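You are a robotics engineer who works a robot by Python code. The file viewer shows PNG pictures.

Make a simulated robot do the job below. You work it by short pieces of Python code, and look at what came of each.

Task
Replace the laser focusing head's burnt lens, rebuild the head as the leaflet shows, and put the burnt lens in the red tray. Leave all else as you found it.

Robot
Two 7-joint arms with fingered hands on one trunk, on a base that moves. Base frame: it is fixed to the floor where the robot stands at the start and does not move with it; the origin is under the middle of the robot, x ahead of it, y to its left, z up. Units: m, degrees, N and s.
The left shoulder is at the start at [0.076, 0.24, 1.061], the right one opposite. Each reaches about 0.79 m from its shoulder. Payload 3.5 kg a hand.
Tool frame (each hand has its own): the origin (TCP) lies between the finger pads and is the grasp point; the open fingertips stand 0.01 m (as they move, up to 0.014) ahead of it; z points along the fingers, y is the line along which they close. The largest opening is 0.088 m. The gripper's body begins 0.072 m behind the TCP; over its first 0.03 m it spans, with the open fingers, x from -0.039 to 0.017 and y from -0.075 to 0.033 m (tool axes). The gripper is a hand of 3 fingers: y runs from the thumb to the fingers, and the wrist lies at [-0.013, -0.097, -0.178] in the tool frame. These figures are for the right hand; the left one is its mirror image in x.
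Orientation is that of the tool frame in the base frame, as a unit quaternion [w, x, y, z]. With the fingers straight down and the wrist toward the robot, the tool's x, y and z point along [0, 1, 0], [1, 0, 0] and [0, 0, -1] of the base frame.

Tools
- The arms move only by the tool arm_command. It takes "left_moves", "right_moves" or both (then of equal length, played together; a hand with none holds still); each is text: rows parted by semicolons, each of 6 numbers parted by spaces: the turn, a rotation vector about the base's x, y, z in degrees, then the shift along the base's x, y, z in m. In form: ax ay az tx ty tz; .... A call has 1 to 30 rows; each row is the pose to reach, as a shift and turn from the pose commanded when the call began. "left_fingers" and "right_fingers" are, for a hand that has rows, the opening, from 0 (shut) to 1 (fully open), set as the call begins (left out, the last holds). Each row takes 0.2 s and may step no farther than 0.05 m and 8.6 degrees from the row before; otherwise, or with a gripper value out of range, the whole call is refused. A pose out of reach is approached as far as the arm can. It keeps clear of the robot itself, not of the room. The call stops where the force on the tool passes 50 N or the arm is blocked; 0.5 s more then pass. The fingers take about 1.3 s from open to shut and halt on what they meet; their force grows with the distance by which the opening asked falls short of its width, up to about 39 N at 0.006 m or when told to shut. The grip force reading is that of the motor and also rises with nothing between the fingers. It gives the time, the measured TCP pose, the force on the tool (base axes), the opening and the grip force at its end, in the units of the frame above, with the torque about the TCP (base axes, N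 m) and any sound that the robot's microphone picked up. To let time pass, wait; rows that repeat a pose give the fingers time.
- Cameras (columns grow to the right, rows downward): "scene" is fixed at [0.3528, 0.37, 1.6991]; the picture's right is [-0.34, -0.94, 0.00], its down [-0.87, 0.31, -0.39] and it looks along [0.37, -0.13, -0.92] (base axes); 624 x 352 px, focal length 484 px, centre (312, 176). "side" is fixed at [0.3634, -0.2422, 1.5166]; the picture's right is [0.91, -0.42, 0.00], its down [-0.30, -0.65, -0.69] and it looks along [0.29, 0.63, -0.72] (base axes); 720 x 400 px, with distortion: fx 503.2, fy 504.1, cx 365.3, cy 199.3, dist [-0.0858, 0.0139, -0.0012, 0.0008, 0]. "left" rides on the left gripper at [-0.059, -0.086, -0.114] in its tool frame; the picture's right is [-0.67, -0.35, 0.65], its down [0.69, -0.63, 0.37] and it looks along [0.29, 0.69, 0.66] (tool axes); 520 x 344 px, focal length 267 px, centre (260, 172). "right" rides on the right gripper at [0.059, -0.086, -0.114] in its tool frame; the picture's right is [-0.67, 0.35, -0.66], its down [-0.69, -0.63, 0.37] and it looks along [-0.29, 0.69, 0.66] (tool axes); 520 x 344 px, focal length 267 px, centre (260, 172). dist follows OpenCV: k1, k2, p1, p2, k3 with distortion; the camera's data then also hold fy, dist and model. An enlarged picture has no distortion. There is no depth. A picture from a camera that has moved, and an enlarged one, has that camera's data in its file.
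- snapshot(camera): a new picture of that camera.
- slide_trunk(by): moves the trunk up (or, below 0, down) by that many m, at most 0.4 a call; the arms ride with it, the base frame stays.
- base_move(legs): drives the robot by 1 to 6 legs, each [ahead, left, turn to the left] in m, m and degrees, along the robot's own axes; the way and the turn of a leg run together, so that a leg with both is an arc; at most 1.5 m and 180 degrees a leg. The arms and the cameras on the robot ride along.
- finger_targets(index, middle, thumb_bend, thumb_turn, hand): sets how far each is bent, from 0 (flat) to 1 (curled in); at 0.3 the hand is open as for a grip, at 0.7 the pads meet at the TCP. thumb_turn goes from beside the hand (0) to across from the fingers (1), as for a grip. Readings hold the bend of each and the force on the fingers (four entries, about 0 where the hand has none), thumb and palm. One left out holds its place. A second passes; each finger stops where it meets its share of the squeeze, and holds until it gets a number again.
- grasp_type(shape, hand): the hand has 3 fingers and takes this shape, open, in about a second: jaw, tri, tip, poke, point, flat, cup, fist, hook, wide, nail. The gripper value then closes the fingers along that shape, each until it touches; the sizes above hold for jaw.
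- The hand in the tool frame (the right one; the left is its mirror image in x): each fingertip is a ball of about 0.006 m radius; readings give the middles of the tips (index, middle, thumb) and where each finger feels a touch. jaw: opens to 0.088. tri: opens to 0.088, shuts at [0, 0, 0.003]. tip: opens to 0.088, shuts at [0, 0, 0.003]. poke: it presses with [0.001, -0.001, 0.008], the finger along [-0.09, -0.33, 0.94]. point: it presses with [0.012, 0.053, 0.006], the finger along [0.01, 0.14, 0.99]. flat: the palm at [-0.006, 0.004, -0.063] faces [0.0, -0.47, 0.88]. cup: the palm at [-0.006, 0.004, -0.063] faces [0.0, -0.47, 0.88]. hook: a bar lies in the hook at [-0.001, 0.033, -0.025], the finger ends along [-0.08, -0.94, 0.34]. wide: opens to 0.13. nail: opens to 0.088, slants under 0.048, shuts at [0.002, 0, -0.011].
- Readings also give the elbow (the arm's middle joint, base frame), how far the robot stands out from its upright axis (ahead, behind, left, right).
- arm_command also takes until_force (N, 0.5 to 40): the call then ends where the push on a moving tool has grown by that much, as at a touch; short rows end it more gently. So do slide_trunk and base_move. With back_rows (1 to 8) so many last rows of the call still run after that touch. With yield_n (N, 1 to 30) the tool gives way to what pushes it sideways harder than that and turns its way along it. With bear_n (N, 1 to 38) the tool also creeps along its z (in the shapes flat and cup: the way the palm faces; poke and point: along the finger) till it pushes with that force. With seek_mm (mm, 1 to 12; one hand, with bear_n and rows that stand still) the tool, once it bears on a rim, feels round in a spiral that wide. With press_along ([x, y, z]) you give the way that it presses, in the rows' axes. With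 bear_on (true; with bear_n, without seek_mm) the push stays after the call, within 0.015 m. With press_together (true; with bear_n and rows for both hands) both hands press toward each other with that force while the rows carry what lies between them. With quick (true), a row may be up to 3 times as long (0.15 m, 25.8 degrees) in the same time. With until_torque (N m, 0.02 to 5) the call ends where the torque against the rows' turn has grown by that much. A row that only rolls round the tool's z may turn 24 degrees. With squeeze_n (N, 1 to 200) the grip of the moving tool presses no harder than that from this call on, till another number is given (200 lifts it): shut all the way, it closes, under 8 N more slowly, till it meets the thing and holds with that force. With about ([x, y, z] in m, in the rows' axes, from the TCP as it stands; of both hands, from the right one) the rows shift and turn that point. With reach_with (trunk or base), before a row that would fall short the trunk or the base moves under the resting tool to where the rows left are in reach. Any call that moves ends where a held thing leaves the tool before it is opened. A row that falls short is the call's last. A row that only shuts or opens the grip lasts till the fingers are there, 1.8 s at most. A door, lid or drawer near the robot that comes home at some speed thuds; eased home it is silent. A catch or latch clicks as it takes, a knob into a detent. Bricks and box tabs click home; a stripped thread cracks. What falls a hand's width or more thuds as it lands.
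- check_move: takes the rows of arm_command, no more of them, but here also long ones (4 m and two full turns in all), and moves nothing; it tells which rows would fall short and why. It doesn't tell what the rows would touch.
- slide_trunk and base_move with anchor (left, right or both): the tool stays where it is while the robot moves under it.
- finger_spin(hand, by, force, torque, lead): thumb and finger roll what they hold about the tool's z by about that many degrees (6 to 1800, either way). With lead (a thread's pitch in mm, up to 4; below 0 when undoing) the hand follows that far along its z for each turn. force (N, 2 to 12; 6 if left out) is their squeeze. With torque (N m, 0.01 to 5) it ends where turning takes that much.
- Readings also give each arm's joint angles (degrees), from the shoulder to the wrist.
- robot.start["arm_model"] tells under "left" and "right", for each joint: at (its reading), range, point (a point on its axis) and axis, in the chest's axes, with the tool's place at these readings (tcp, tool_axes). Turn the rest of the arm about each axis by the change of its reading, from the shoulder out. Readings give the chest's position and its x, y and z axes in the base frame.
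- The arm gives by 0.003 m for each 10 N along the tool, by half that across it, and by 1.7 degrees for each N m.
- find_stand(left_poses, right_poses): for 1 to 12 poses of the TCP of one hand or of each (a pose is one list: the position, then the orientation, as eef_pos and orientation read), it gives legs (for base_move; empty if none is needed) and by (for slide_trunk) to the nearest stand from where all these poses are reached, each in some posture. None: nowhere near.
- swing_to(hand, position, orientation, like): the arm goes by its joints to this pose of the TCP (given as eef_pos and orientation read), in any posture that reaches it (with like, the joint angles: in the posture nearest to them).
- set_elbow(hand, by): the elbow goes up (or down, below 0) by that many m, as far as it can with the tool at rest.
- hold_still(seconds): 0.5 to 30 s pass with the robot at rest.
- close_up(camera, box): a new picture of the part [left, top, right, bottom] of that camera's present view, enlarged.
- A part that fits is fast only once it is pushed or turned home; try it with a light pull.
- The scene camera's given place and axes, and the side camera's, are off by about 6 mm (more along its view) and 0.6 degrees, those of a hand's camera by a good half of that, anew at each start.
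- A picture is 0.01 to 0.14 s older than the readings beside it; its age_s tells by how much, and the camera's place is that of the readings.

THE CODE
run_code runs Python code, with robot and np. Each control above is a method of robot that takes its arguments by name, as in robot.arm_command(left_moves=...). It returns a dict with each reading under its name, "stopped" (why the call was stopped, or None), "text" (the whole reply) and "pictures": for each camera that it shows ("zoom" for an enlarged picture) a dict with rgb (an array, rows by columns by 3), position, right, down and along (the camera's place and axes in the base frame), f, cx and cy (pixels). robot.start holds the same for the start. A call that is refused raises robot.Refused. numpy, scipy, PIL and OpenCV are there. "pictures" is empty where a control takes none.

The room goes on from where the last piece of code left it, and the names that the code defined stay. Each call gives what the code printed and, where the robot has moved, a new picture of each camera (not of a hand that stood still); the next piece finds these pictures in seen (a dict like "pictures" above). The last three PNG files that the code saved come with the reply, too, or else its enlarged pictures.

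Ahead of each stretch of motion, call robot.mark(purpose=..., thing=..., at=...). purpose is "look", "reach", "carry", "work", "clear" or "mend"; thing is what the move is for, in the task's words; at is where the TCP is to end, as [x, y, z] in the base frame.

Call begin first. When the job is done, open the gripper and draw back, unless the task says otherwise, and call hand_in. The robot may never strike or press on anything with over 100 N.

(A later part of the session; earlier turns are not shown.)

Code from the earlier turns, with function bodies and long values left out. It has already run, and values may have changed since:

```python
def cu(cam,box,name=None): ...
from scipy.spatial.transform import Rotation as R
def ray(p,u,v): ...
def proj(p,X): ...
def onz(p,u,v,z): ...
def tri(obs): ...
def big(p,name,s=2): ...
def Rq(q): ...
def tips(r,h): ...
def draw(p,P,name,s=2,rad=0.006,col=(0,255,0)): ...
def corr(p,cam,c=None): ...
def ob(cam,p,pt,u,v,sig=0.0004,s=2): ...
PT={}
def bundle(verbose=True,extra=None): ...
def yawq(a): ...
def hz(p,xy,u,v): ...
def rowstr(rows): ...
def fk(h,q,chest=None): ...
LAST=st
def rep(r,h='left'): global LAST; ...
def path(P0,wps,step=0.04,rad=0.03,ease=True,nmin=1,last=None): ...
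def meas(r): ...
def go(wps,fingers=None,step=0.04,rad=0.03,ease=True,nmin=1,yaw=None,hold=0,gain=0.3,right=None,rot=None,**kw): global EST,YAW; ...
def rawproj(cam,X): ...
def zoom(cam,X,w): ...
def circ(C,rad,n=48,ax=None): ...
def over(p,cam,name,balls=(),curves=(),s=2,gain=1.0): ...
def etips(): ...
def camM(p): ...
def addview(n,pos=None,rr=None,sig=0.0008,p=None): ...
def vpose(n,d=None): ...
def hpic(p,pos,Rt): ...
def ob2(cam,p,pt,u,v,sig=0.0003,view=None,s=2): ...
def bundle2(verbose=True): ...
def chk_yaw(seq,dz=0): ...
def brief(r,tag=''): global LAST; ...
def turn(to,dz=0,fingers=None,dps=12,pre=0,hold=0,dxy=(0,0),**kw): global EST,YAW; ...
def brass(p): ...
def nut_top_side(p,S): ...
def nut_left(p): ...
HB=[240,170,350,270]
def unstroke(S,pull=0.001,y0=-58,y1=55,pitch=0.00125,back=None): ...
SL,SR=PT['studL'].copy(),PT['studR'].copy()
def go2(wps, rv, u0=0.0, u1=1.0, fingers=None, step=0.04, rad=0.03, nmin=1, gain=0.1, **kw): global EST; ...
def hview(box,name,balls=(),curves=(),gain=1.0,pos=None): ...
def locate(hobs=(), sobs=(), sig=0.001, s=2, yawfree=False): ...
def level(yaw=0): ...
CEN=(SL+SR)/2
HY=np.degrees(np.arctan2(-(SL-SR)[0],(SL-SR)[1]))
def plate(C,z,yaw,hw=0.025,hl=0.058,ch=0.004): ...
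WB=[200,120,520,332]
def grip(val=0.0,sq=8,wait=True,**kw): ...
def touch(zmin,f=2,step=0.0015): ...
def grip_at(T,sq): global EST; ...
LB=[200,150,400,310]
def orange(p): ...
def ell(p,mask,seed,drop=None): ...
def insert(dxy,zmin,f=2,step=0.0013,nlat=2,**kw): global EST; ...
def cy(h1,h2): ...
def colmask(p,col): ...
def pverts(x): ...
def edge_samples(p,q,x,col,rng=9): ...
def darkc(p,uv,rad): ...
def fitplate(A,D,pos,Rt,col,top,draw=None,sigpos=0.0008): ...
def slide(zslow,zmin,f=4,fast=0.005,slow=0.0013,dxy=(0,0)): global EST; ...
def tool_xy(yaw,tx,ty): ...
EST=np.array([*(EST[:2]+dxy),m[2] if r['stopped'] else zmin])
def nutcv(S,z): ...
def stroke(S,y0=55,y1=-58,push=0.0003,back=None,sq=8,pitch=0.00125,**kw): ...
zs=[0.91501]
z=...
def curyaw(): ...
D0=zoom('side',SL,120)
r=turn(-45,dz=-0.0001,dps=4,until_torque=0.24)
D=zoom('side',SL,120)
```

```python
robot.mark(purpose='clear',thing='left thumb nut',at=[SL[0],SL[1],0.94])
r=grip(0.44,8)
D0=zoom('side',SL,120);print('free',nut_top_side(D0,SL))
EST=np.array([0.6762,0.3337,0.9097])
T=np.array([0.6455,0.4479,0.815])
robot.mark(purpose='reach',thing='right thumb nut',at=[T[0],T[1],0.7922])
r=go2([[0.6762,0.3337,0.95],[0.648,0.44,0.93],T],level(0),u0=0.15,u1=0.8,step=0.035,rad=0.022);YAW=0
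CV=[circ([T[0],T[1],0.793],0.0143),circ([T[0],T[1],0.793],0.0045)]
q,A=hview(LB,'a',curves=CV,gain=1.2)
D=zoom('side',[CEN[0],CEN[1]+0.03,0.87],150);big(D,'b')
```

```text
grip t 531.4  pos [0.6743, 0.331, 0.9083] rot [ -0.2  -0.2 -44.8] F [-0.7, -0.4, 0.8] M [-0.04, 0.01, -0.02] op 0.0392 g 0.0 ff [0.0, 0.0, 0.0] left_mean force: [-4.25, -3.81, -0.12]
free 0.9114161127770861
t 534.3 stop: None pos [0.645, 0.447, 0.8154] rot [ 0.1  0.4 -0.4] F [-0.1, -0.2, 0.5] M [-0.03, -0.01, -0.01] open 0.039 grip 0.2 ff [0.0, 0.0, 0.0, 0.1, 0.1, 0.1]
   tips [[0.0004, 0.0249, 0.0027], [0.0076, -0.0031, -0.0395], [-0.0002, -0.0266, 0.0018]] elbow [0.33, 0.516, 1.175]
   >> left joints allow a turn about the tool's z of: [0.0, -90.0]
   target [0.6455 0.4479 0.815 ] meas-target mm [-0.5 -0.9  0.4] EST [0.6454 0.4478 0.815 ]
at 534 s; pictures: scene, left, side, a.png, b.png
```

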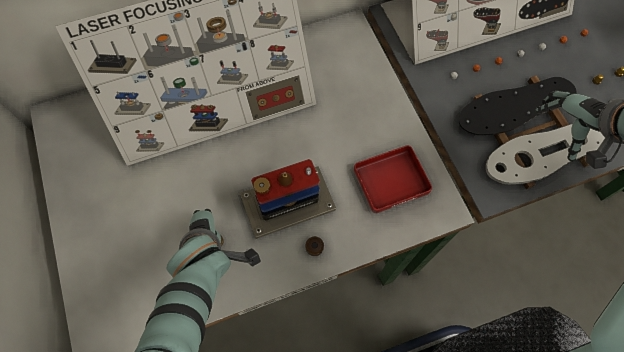

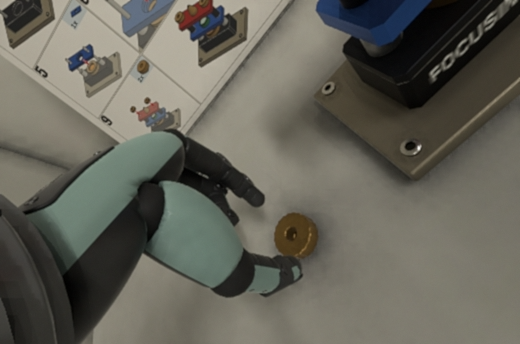

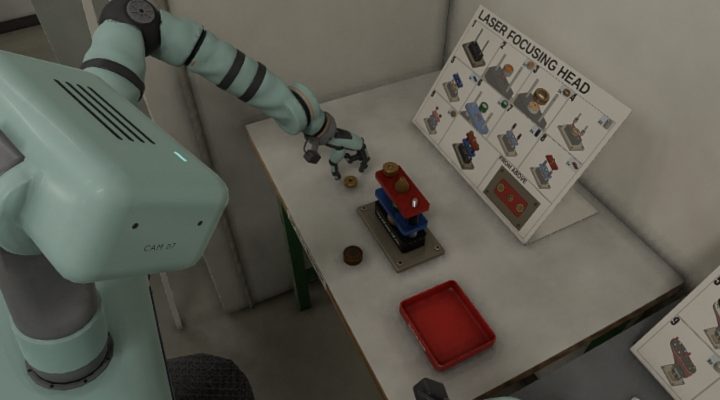

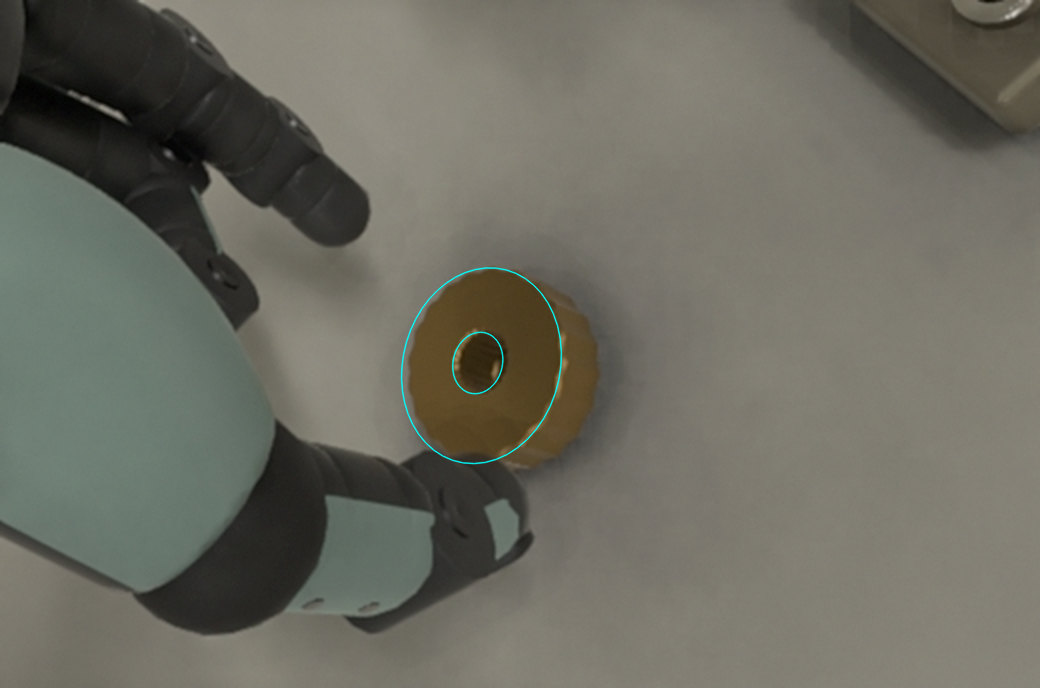

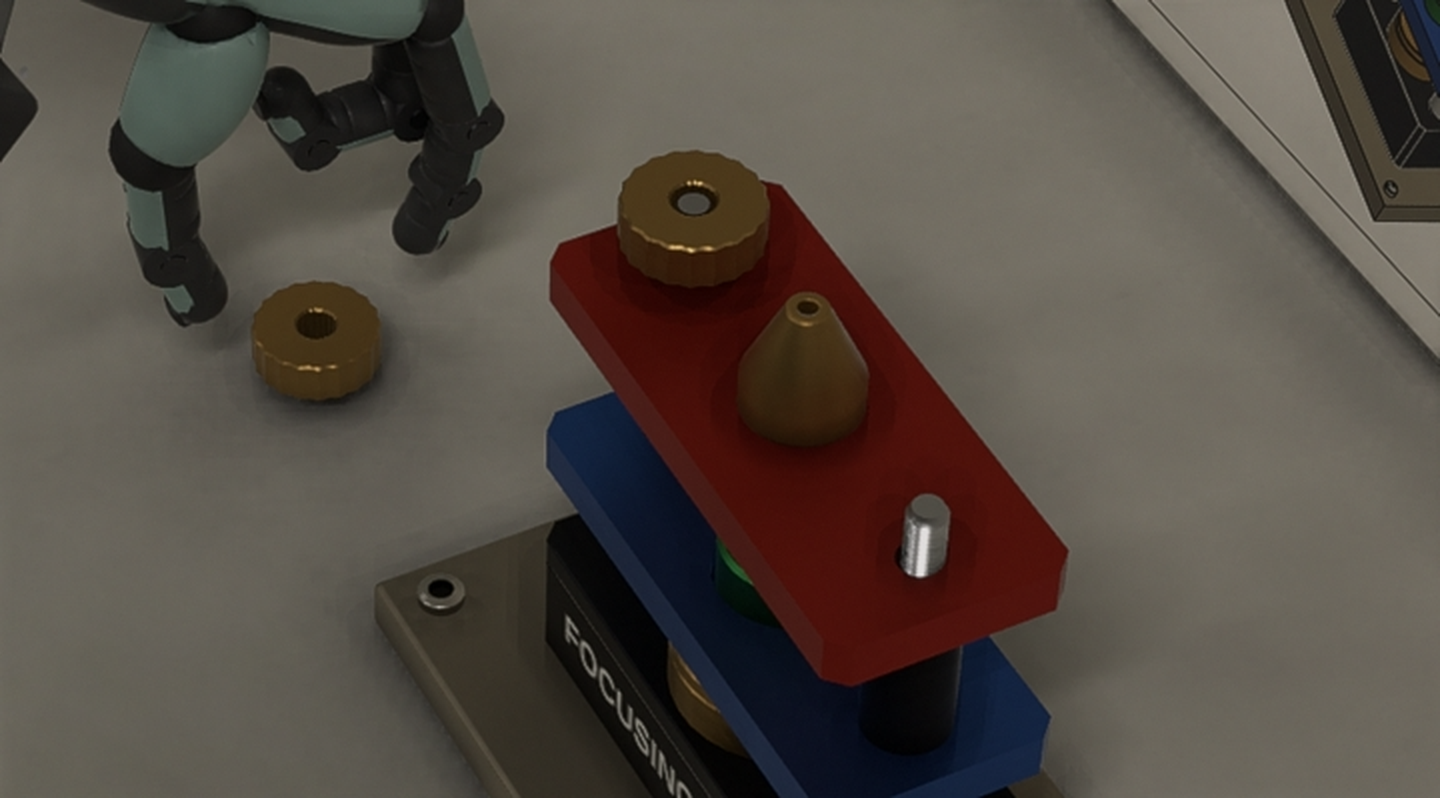

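```python
r=go([[0.6453,0.4476,0.7921]],step=0.008,until_force=5,gain=0.1,rot=level(0)*0.8)
r=grip(0,8)
print(LAST['left_fingertips'],LAST.get('left_touch'))
assert 0.02<LAST['left_opening']<0.028
T=np.array([SR[0],SR[1],0.927])
robot.mark(purpose='carry',thing='right thumb nut',at=[T[0],T[1],0.9135])
r=go([[EST[0],EST[1],0.90],[0.655,0.40,0.953],[T[0],T[1],0.953],T],step=0.033,rad=0.022,gain=0.1,rot=level(0))
CV=nutcv(SR,EST[2]+0.0012)
q,A=hview(HB,'a',curves=CV,gain=1.2)
D=zoom('side',SR+[0,0,0.005],120);Dq=over(D,'side','b',curves=CV,gain=1.3)
```

```text
t 535.8 stop: None pos [0.6449, 0.4471, 0.7908] rot [-0.4 -0.1  0.2] F [0.7, -0.1, -0.5] M [-0.01, 0.03, 0.0] open 0.039 grip 0.2 ff [0.0, 0.0, 0.1, 0.0, 0.0, 0.0]
   tips [[0.0004, 0.0249, 0.0027], [0.0076, -0.0031, -0.0395], [-0.0002, -0.0266, 0.0018]] elbow [0.3447, 0.5104, 1.1684]
   >> left joints allow a turn about the tool's z of: [70.0, -80.0]
   target [0.6453 0.4476 0.7921] meas-target mm [-0.4 -0.5 -1.3] EST [0.6453 0.4476 0.792 ]
grip t 537.3  pos [0.6451, 0.4471, 0.7906] rot [-0.2 -0.1  0.2] F [0.1, 0.8, 0.0] M [0.0, 0.0, 0.02] op 0.0231 g 8.1 ff [7.6, 0.0, 7.7] left_mean force: [0.28, 0.16, 0.19] | left_touch: [[0.0012, 0.0136, 0.0029], -, [-0.0004, -0.0154, 0.0022]]
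[[0.0006, 0.0156, 0.0038], [0.0067, -0.0031, -0.0455], [-0.0008, -0.0197, 0.0024]] [[0.0012, 0.0136, 0.0029], None, [-0.0004, -0.0154, 0.0022]]
t 541.0 stop: None pos [0.6775, 0.2458, 0.9277] rot [ 0.2 -0.4  0.2] F [0.2, 0.1, -1.0] M [0.03, 0.01, -0.01] open 0.0231 grip 8.7 ff [7.6, 0.0, 0.1, 0.1, 7.6, 0.1]
   tips [[0.0006, 0.0156, 0.0038], [0.0066, -0.0021, -0.0489], [-0.0008, -0.0197, 0.0024]] elbow [0.388, 0.4384, 1.2264]
   >> left_touch: [[0.0004, 0.0129, 0.003], -, [0.0003, -0.014, 0.0021]] | left joints allow a turn about the tool's z of: [80.0, -20.0]
   target [0.678 0.246 0.927] meas-target mm [-0.5 -0.2  0.7] EST [0.6779 0.246  0.9271]
at 541 s; pictures: scene, left, side, a.png, b.png
```

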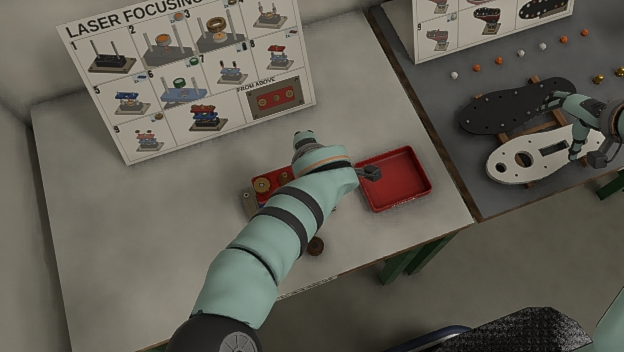

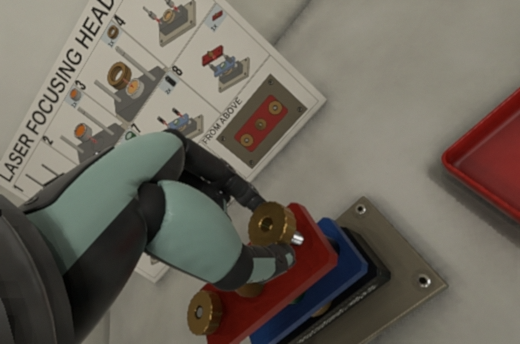

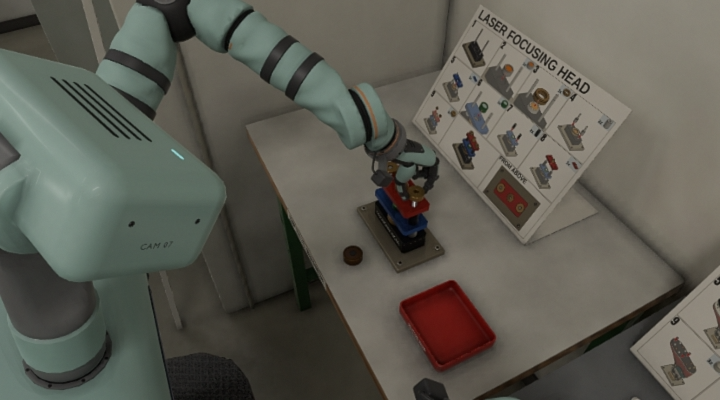

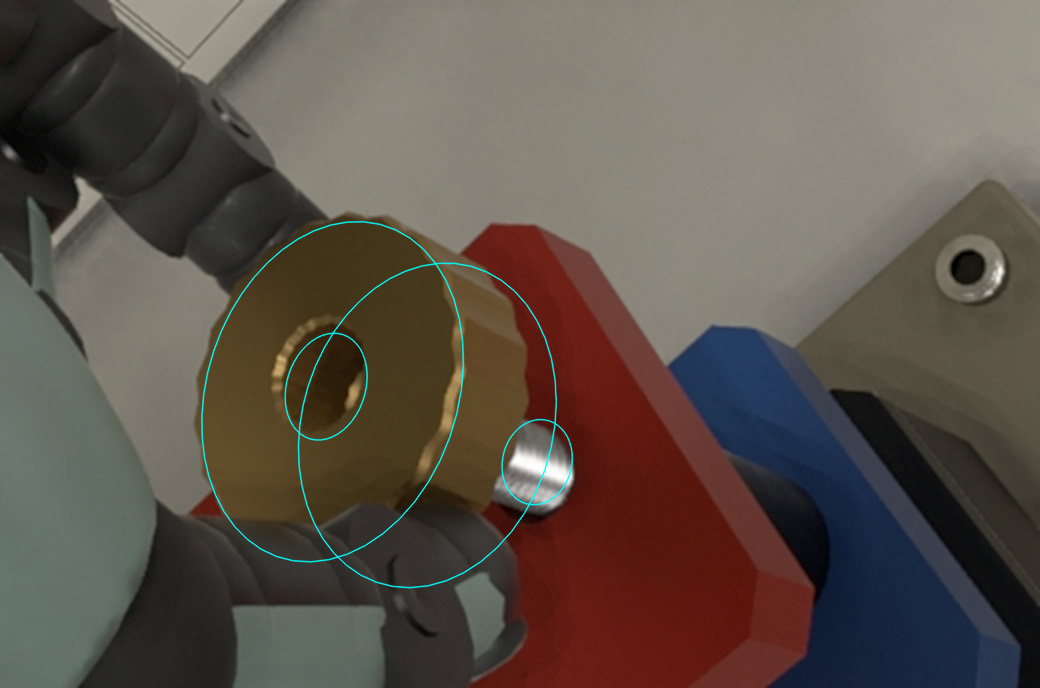

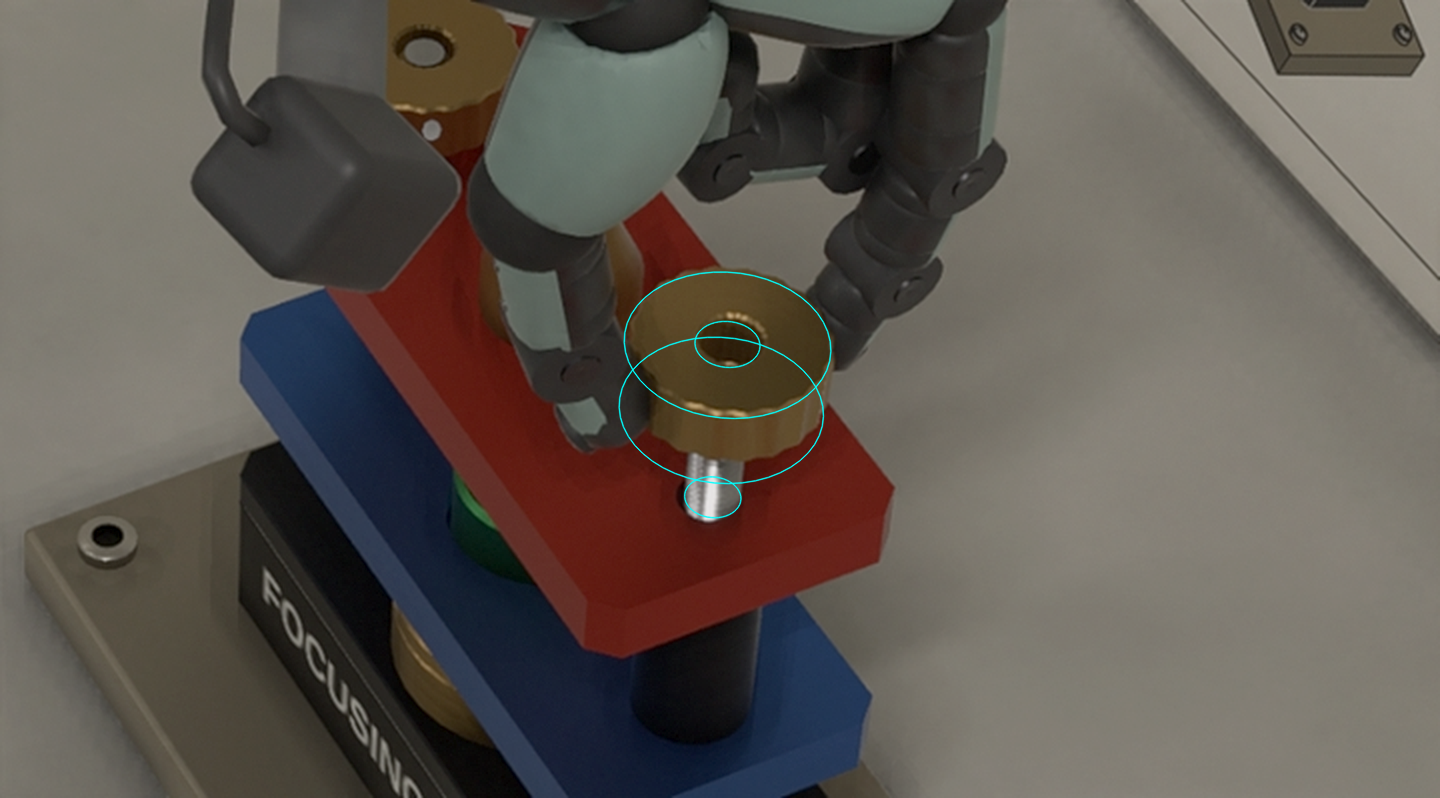

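```python
r=insert((-0.0012,-0.0001),0.909,f=2.5,step=0.0012,nlat=2)
CV=nutcv(SR,EST[2]+0.0015)
q,A=hview(HB,'a',curves=CV,gain=1.2)
D=zoom('side',SR,120);Dq=over(D,'side','b',curves=CV,gain=1.3);print(nut_top_side(D,SR))
```

```text
t 543.0 stop: stopped in row 8 (left hand): the force on the tool changed by as much as was asked; the commanded pose now lies on the row's line, as far along as the tool got pos [0.677, 0.2453, 0.922] rot [ 0.2 -0.2  0.2] F [-0.5, -0.6, -0.2] M [-0.02, -0.03, 0.0] open 0.0235 grip 8.4 ff [7.8, 0.1, 0.1, 0.0, 7.7, 0.0]
   tips [[0.0006, 0.0156, 0.0038], [0.0066, -0.0021, -0.0489], [0.0004, -0.0187, 0.0021]] elbow [0.3876, 0.444, 1.215]
   >> left_touch: [[0.0001, 0.0128, 0.0025], -, [-0.0001, -0.0144, 0.0011]] | left joints allow a turn about the tool's z of: [80.0, -20.0] | stopped in row 8 (left hand): the force on the tool changed by as much as was asked; the commanded pose now lies on the row's line, as far along as the tool got
   EST [0.6767 0.2459 0.922 ]
0.9227353954697055
at 543 s; pictures: scene, left, side, a.png, b.png
```

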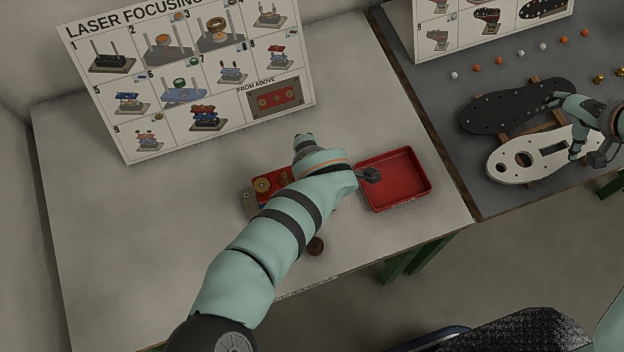

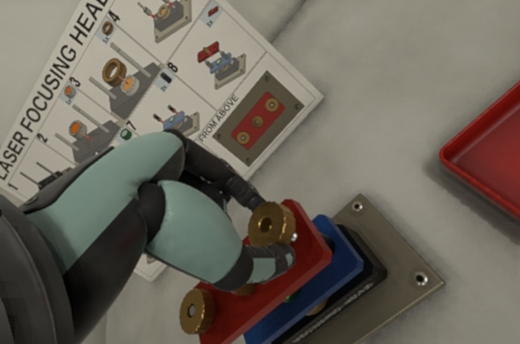

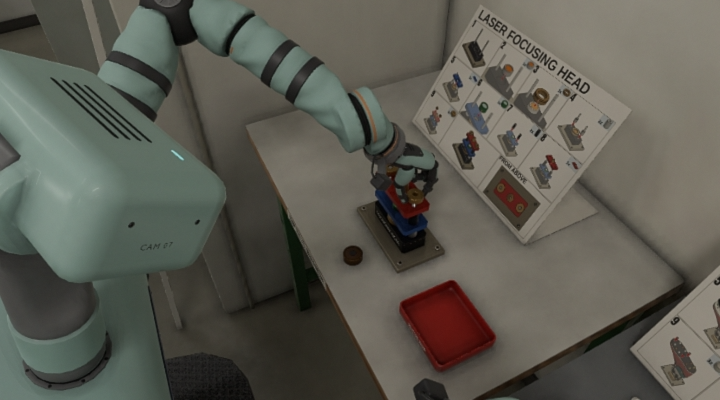

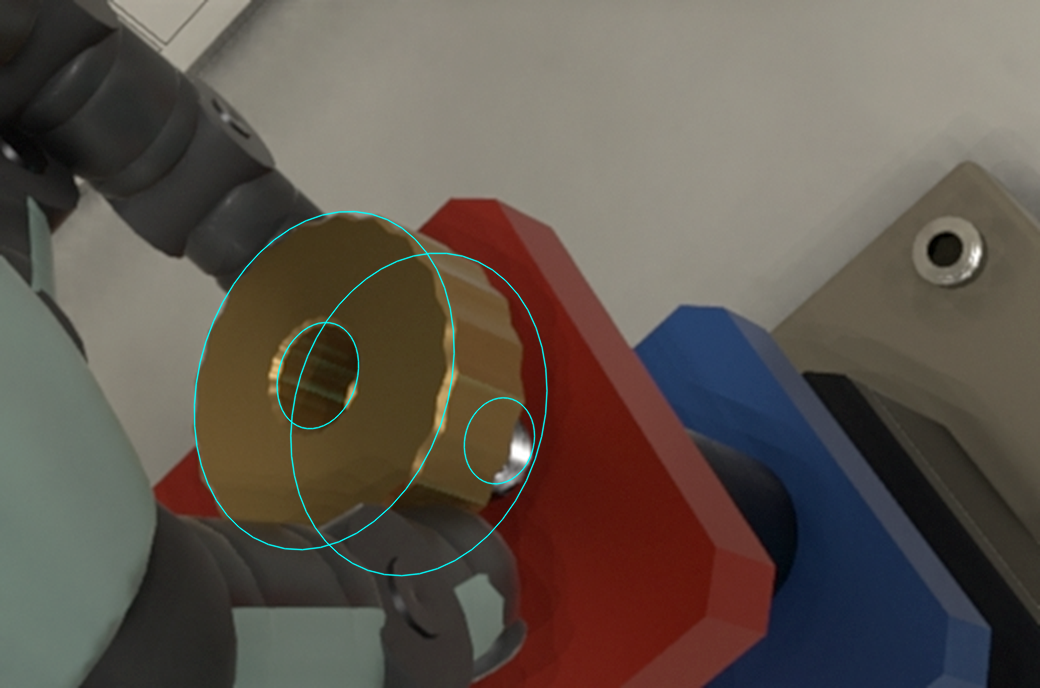

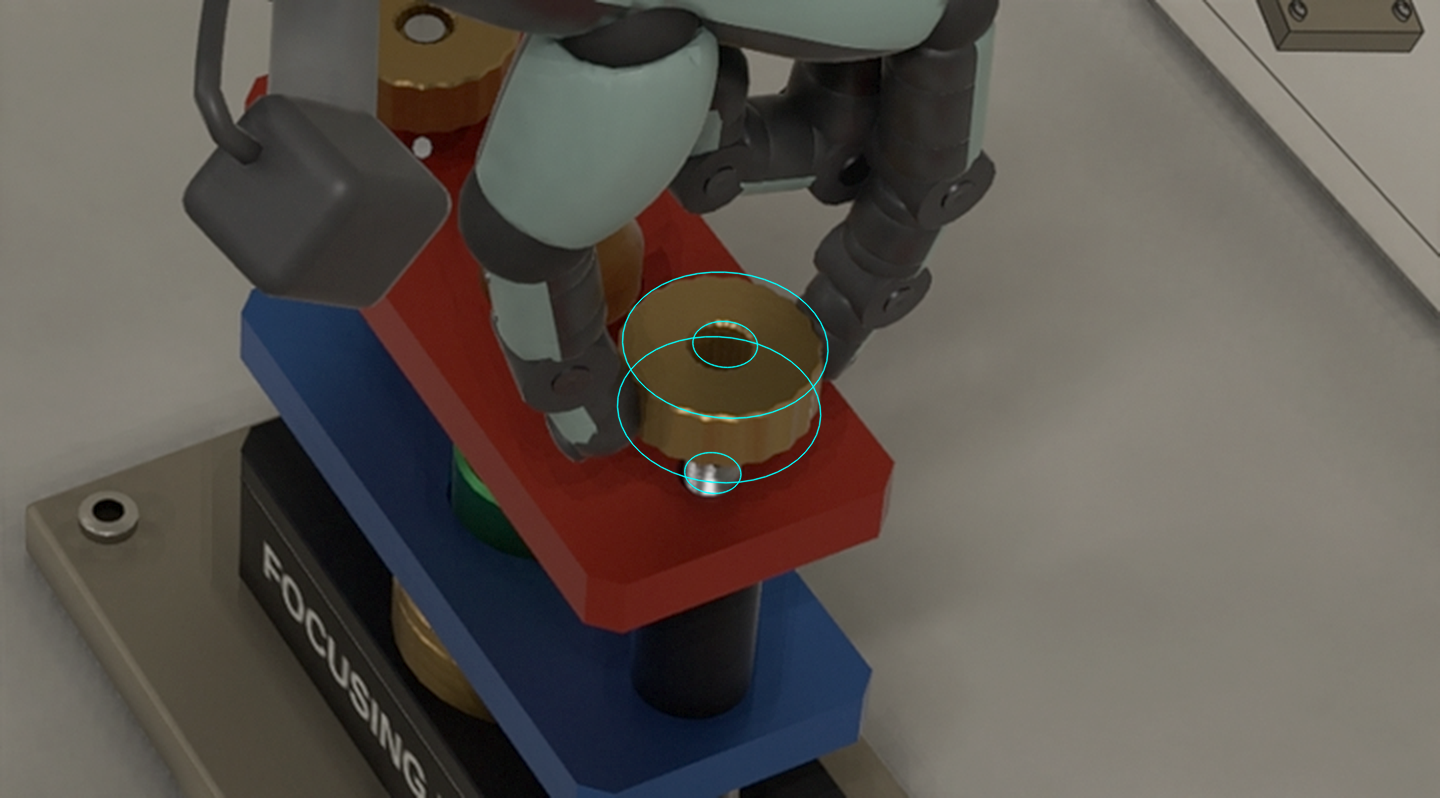

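```python
from scipy.optimize import least_squares
A2=cu('left',WB);Rt=Rq(LAST['left_orientation'])
hq=lambda x,P:corr(hpic(P,EST+x[:3],R.from_rotvec(x[3:6])*Rt),'left')
x0=np.zeros(6)
sc=[(PT[n],darkc(A2,proj(hq(x0,A2),PT[n]),rad)) for n,rad in (('scrFR',13),('scrBR',9))]
print(sc,[proj(hq(x0,A2),X) for X,_ in sc])
over(hpic(A2,EST,Rt),'left','a',[(X,0.002) for X,_ in sc],[plate(CEN,0.8973,HY),circ([SL[0],SL[1],0.9113],0.003),circ([SR[0],SR[1],0.8973],0.004)],gain=1.3)
print(tri([(Dq,723/2,347/2),(q,315/2,376/2)]))
print(tri([(Dq,711/2,475/2),(q,497/2,447/2)]))
Sz=zoom('scene',SR,104);big(Sz,'c')
```

```text
[(array([0.6392, 0.215 , 0.794 ]), array([357.0598, 257.0933])), (array([0.7167, 0.2156, 0.7941]), array([255.2714, 139.9286]))] [array([359.8271, 255.7466]), array([259.0411, 138.2926])]
(array([0.6777, 0.2459, 0.9236]), [0.0003, 0.0003])
(array([0.6786, 0.2472, 0.8955]), [0.0001, 0.0001])
at 543 s; pictures: a.png, c.png
```

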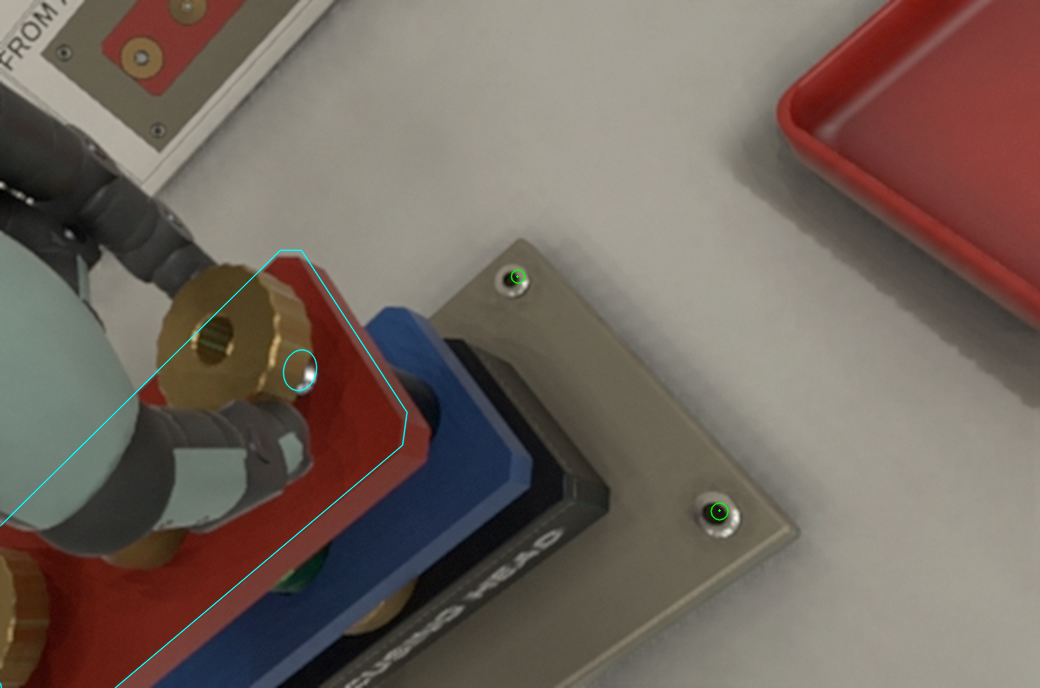

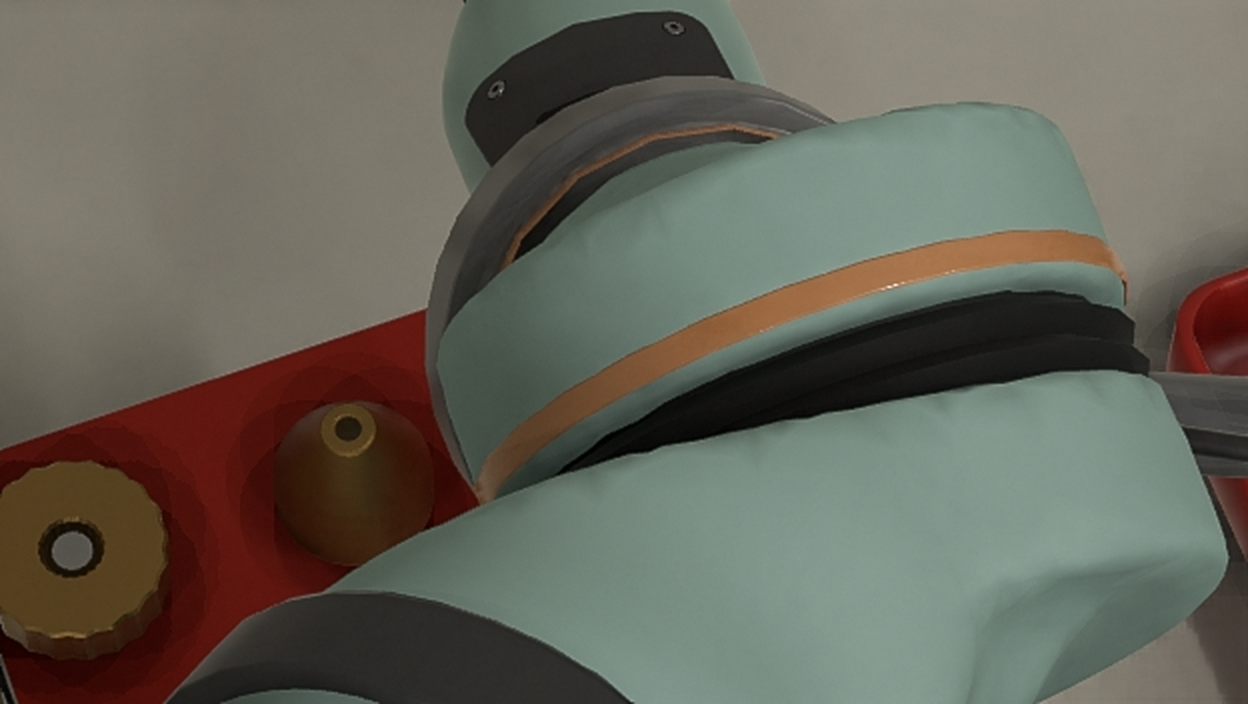

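```python
r=insert((0.0001,-0.0005),0.910,f=3.5,step=0.001,nlat=1)
CV=nutcv(SR,0.9153)
q,A=hview(HB,'a',curves=CV,gain=1.2)
D=zoom('side',SR,120);Dq=over(D,'side','b',curves=CV,gain=1.3);print(nut_top_side(D,SR))
```

```text
t 544.3 stop: stopped in row 4 (left hand): the force on the tool changed by as much as was asked; the commanded pose now lies on the row's line, as far along as the tool got pos [0.6772, 0.2452, 0.9219] rot [ 0.2 -0.4  0.2] F [0.5, 1.0, 0.3] M [-0.02, -0.02, -0.01] open 0.0225 grip 7.9 ff [7.6, 0.1, 0.1, 0.0, 7.4, 0.1]
   tips [[0.0006, 0.0156, 0.0038], [0.0066, -0.0021, -0.0489], [0.0005, -0.0193, 0.0015]] elbow [0.3888, 0.4447, 1.2206]
   >> left_touch: [[0.0, 0.0124, 0.0033], -, [-0.0013, -0.0156, 0.0025]] | left joints allow a turn about the tool's z of: [80.0, -20.0] | stopped in row 4 (left hand): the force on the tool changed by as much as was asked; the commanded pose now lies on the row's line, as far along as the tool got
   EST [0.6768 0.2454 0.9219]
0.9223281763014548
at 544 s; pictures: scene, side, a.png, b.png
```

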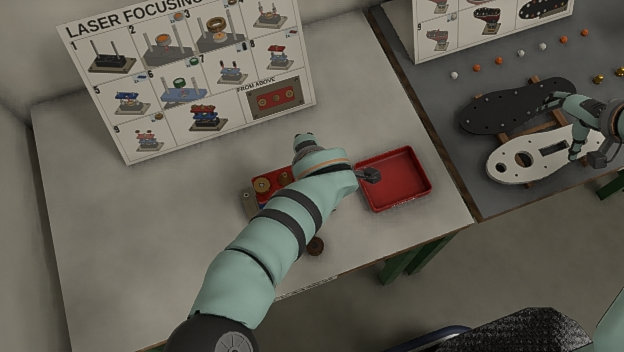

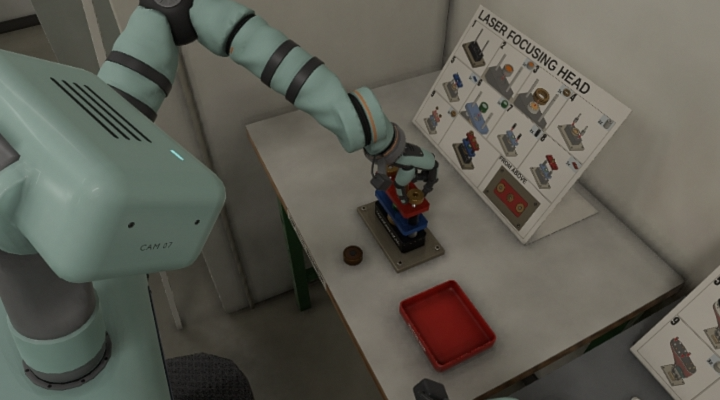

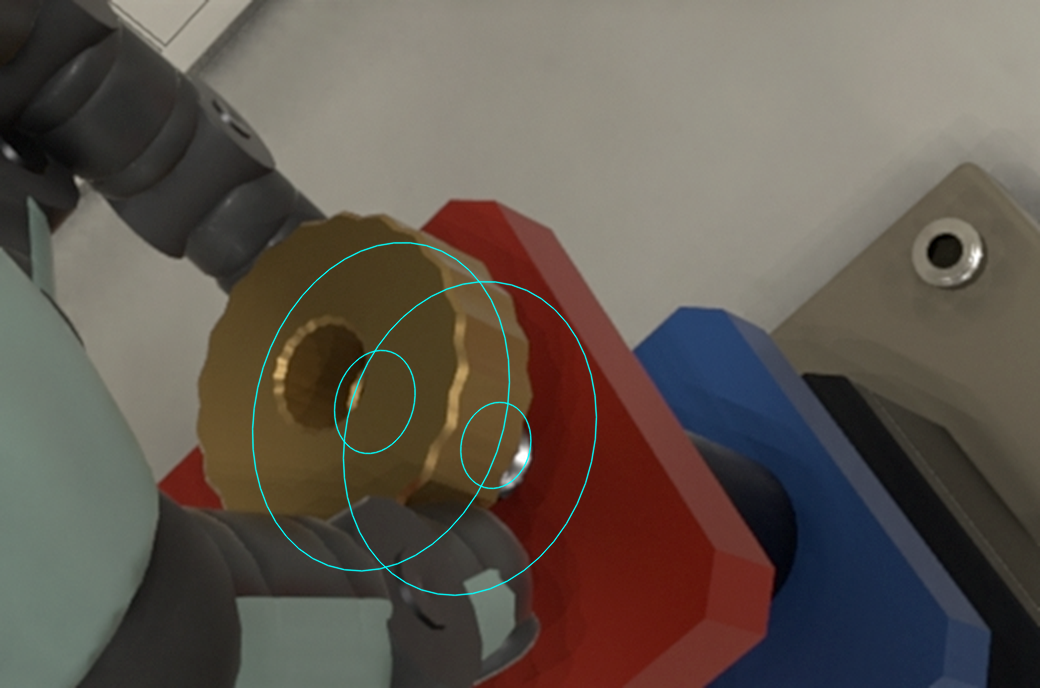

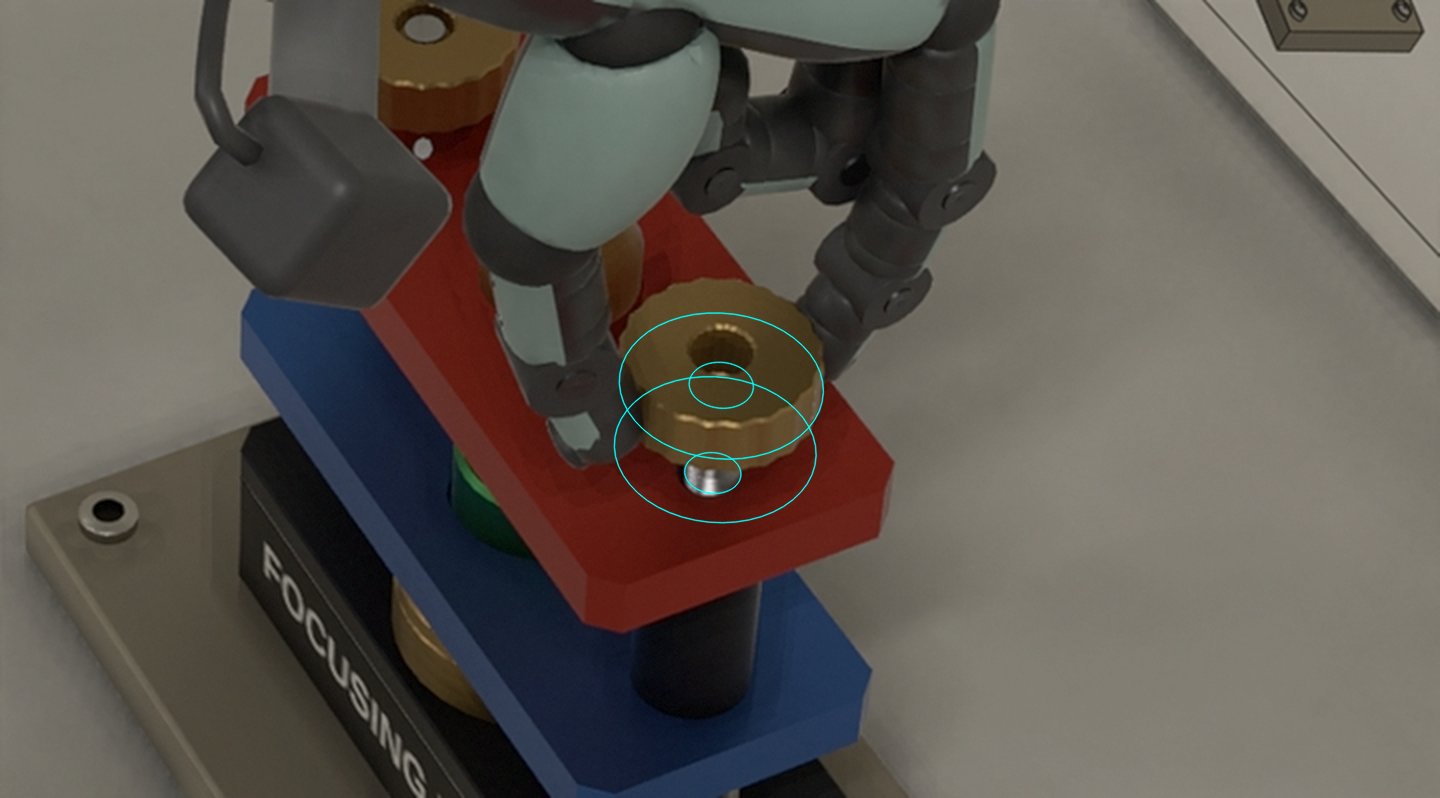

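```python
robot.mark(purpose='work',thing='right thumb nut',at=[SR[0],SR[1],0.9135])
r=turn(16,dps=3,hold=3,dxy=(0,-0.0004),bear_n=3.5)
EST[2]=meas(r)[2]
print(r['text'][-700:])
q,A=hview(HB,'a',curves=CV,gain=1.2)
D=zoom('side',SR,120);Dq=over(D,'side','b',curves=CV,gain=1.3);print(nut_top_side(D,SR))
```

```text
turn t 546.5  pos [0.6767, 0.2442, 0.9215] rot [ 0.2  0.  16.3] F [-0.1, 0.2, 3.7] M [0.0, -0.03, -0.02] op 0.0224 g 7.5 ff [8.0, 0.0, 7.9] left_mean force: [-0.08, -0.26, 2.62] | left_touch: [[-0.0002, 0.0125, 0.0035], -, [-0.0008, -0.0146, 0.0025]]
right_moment: [0.01, -0.01, 0.0]
right_opening: 0.0875
right_grasp_force: 0.2
right_shape: jaw
right_bend: [0.3, 0.3, 0.3, 0.97]
right_finger forces: [0.0, 0.1, 0.0, 0.0, 0.1, 0.1]
right_fingertips: [[0.005, 0.0493, 0.0014], [-0.009, 0.0502, 0.0023], [-0.0001, -0.0503, 0.0009]]
right_joint angles: [123.5, 88.7, -96.5, 140.2, -132.6, 82.1, -119.9]
right_elbow: [0.3643, -0.4468, 1.2001]
left joints allow a turn about the tool's z of: [90.0, 0.0]
trunk travel left (down, up): [-0.151, 0.303]
robot x, y, heading: [0.1239, 0.0255, 0.3]
stands out: [0.591, 0.258, 0.479, 0.547]
chest position: [0.171, 0.0293, 1.0681]
chest axes: [[0.97, 0.0016, -0.2432], [-0.0016, 1.0, 0.0004], [0.2432, 0.0, 0.97]]
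0.9212540801901199
at 546 s; pictures: scene, left, side, a.png, b.png
```

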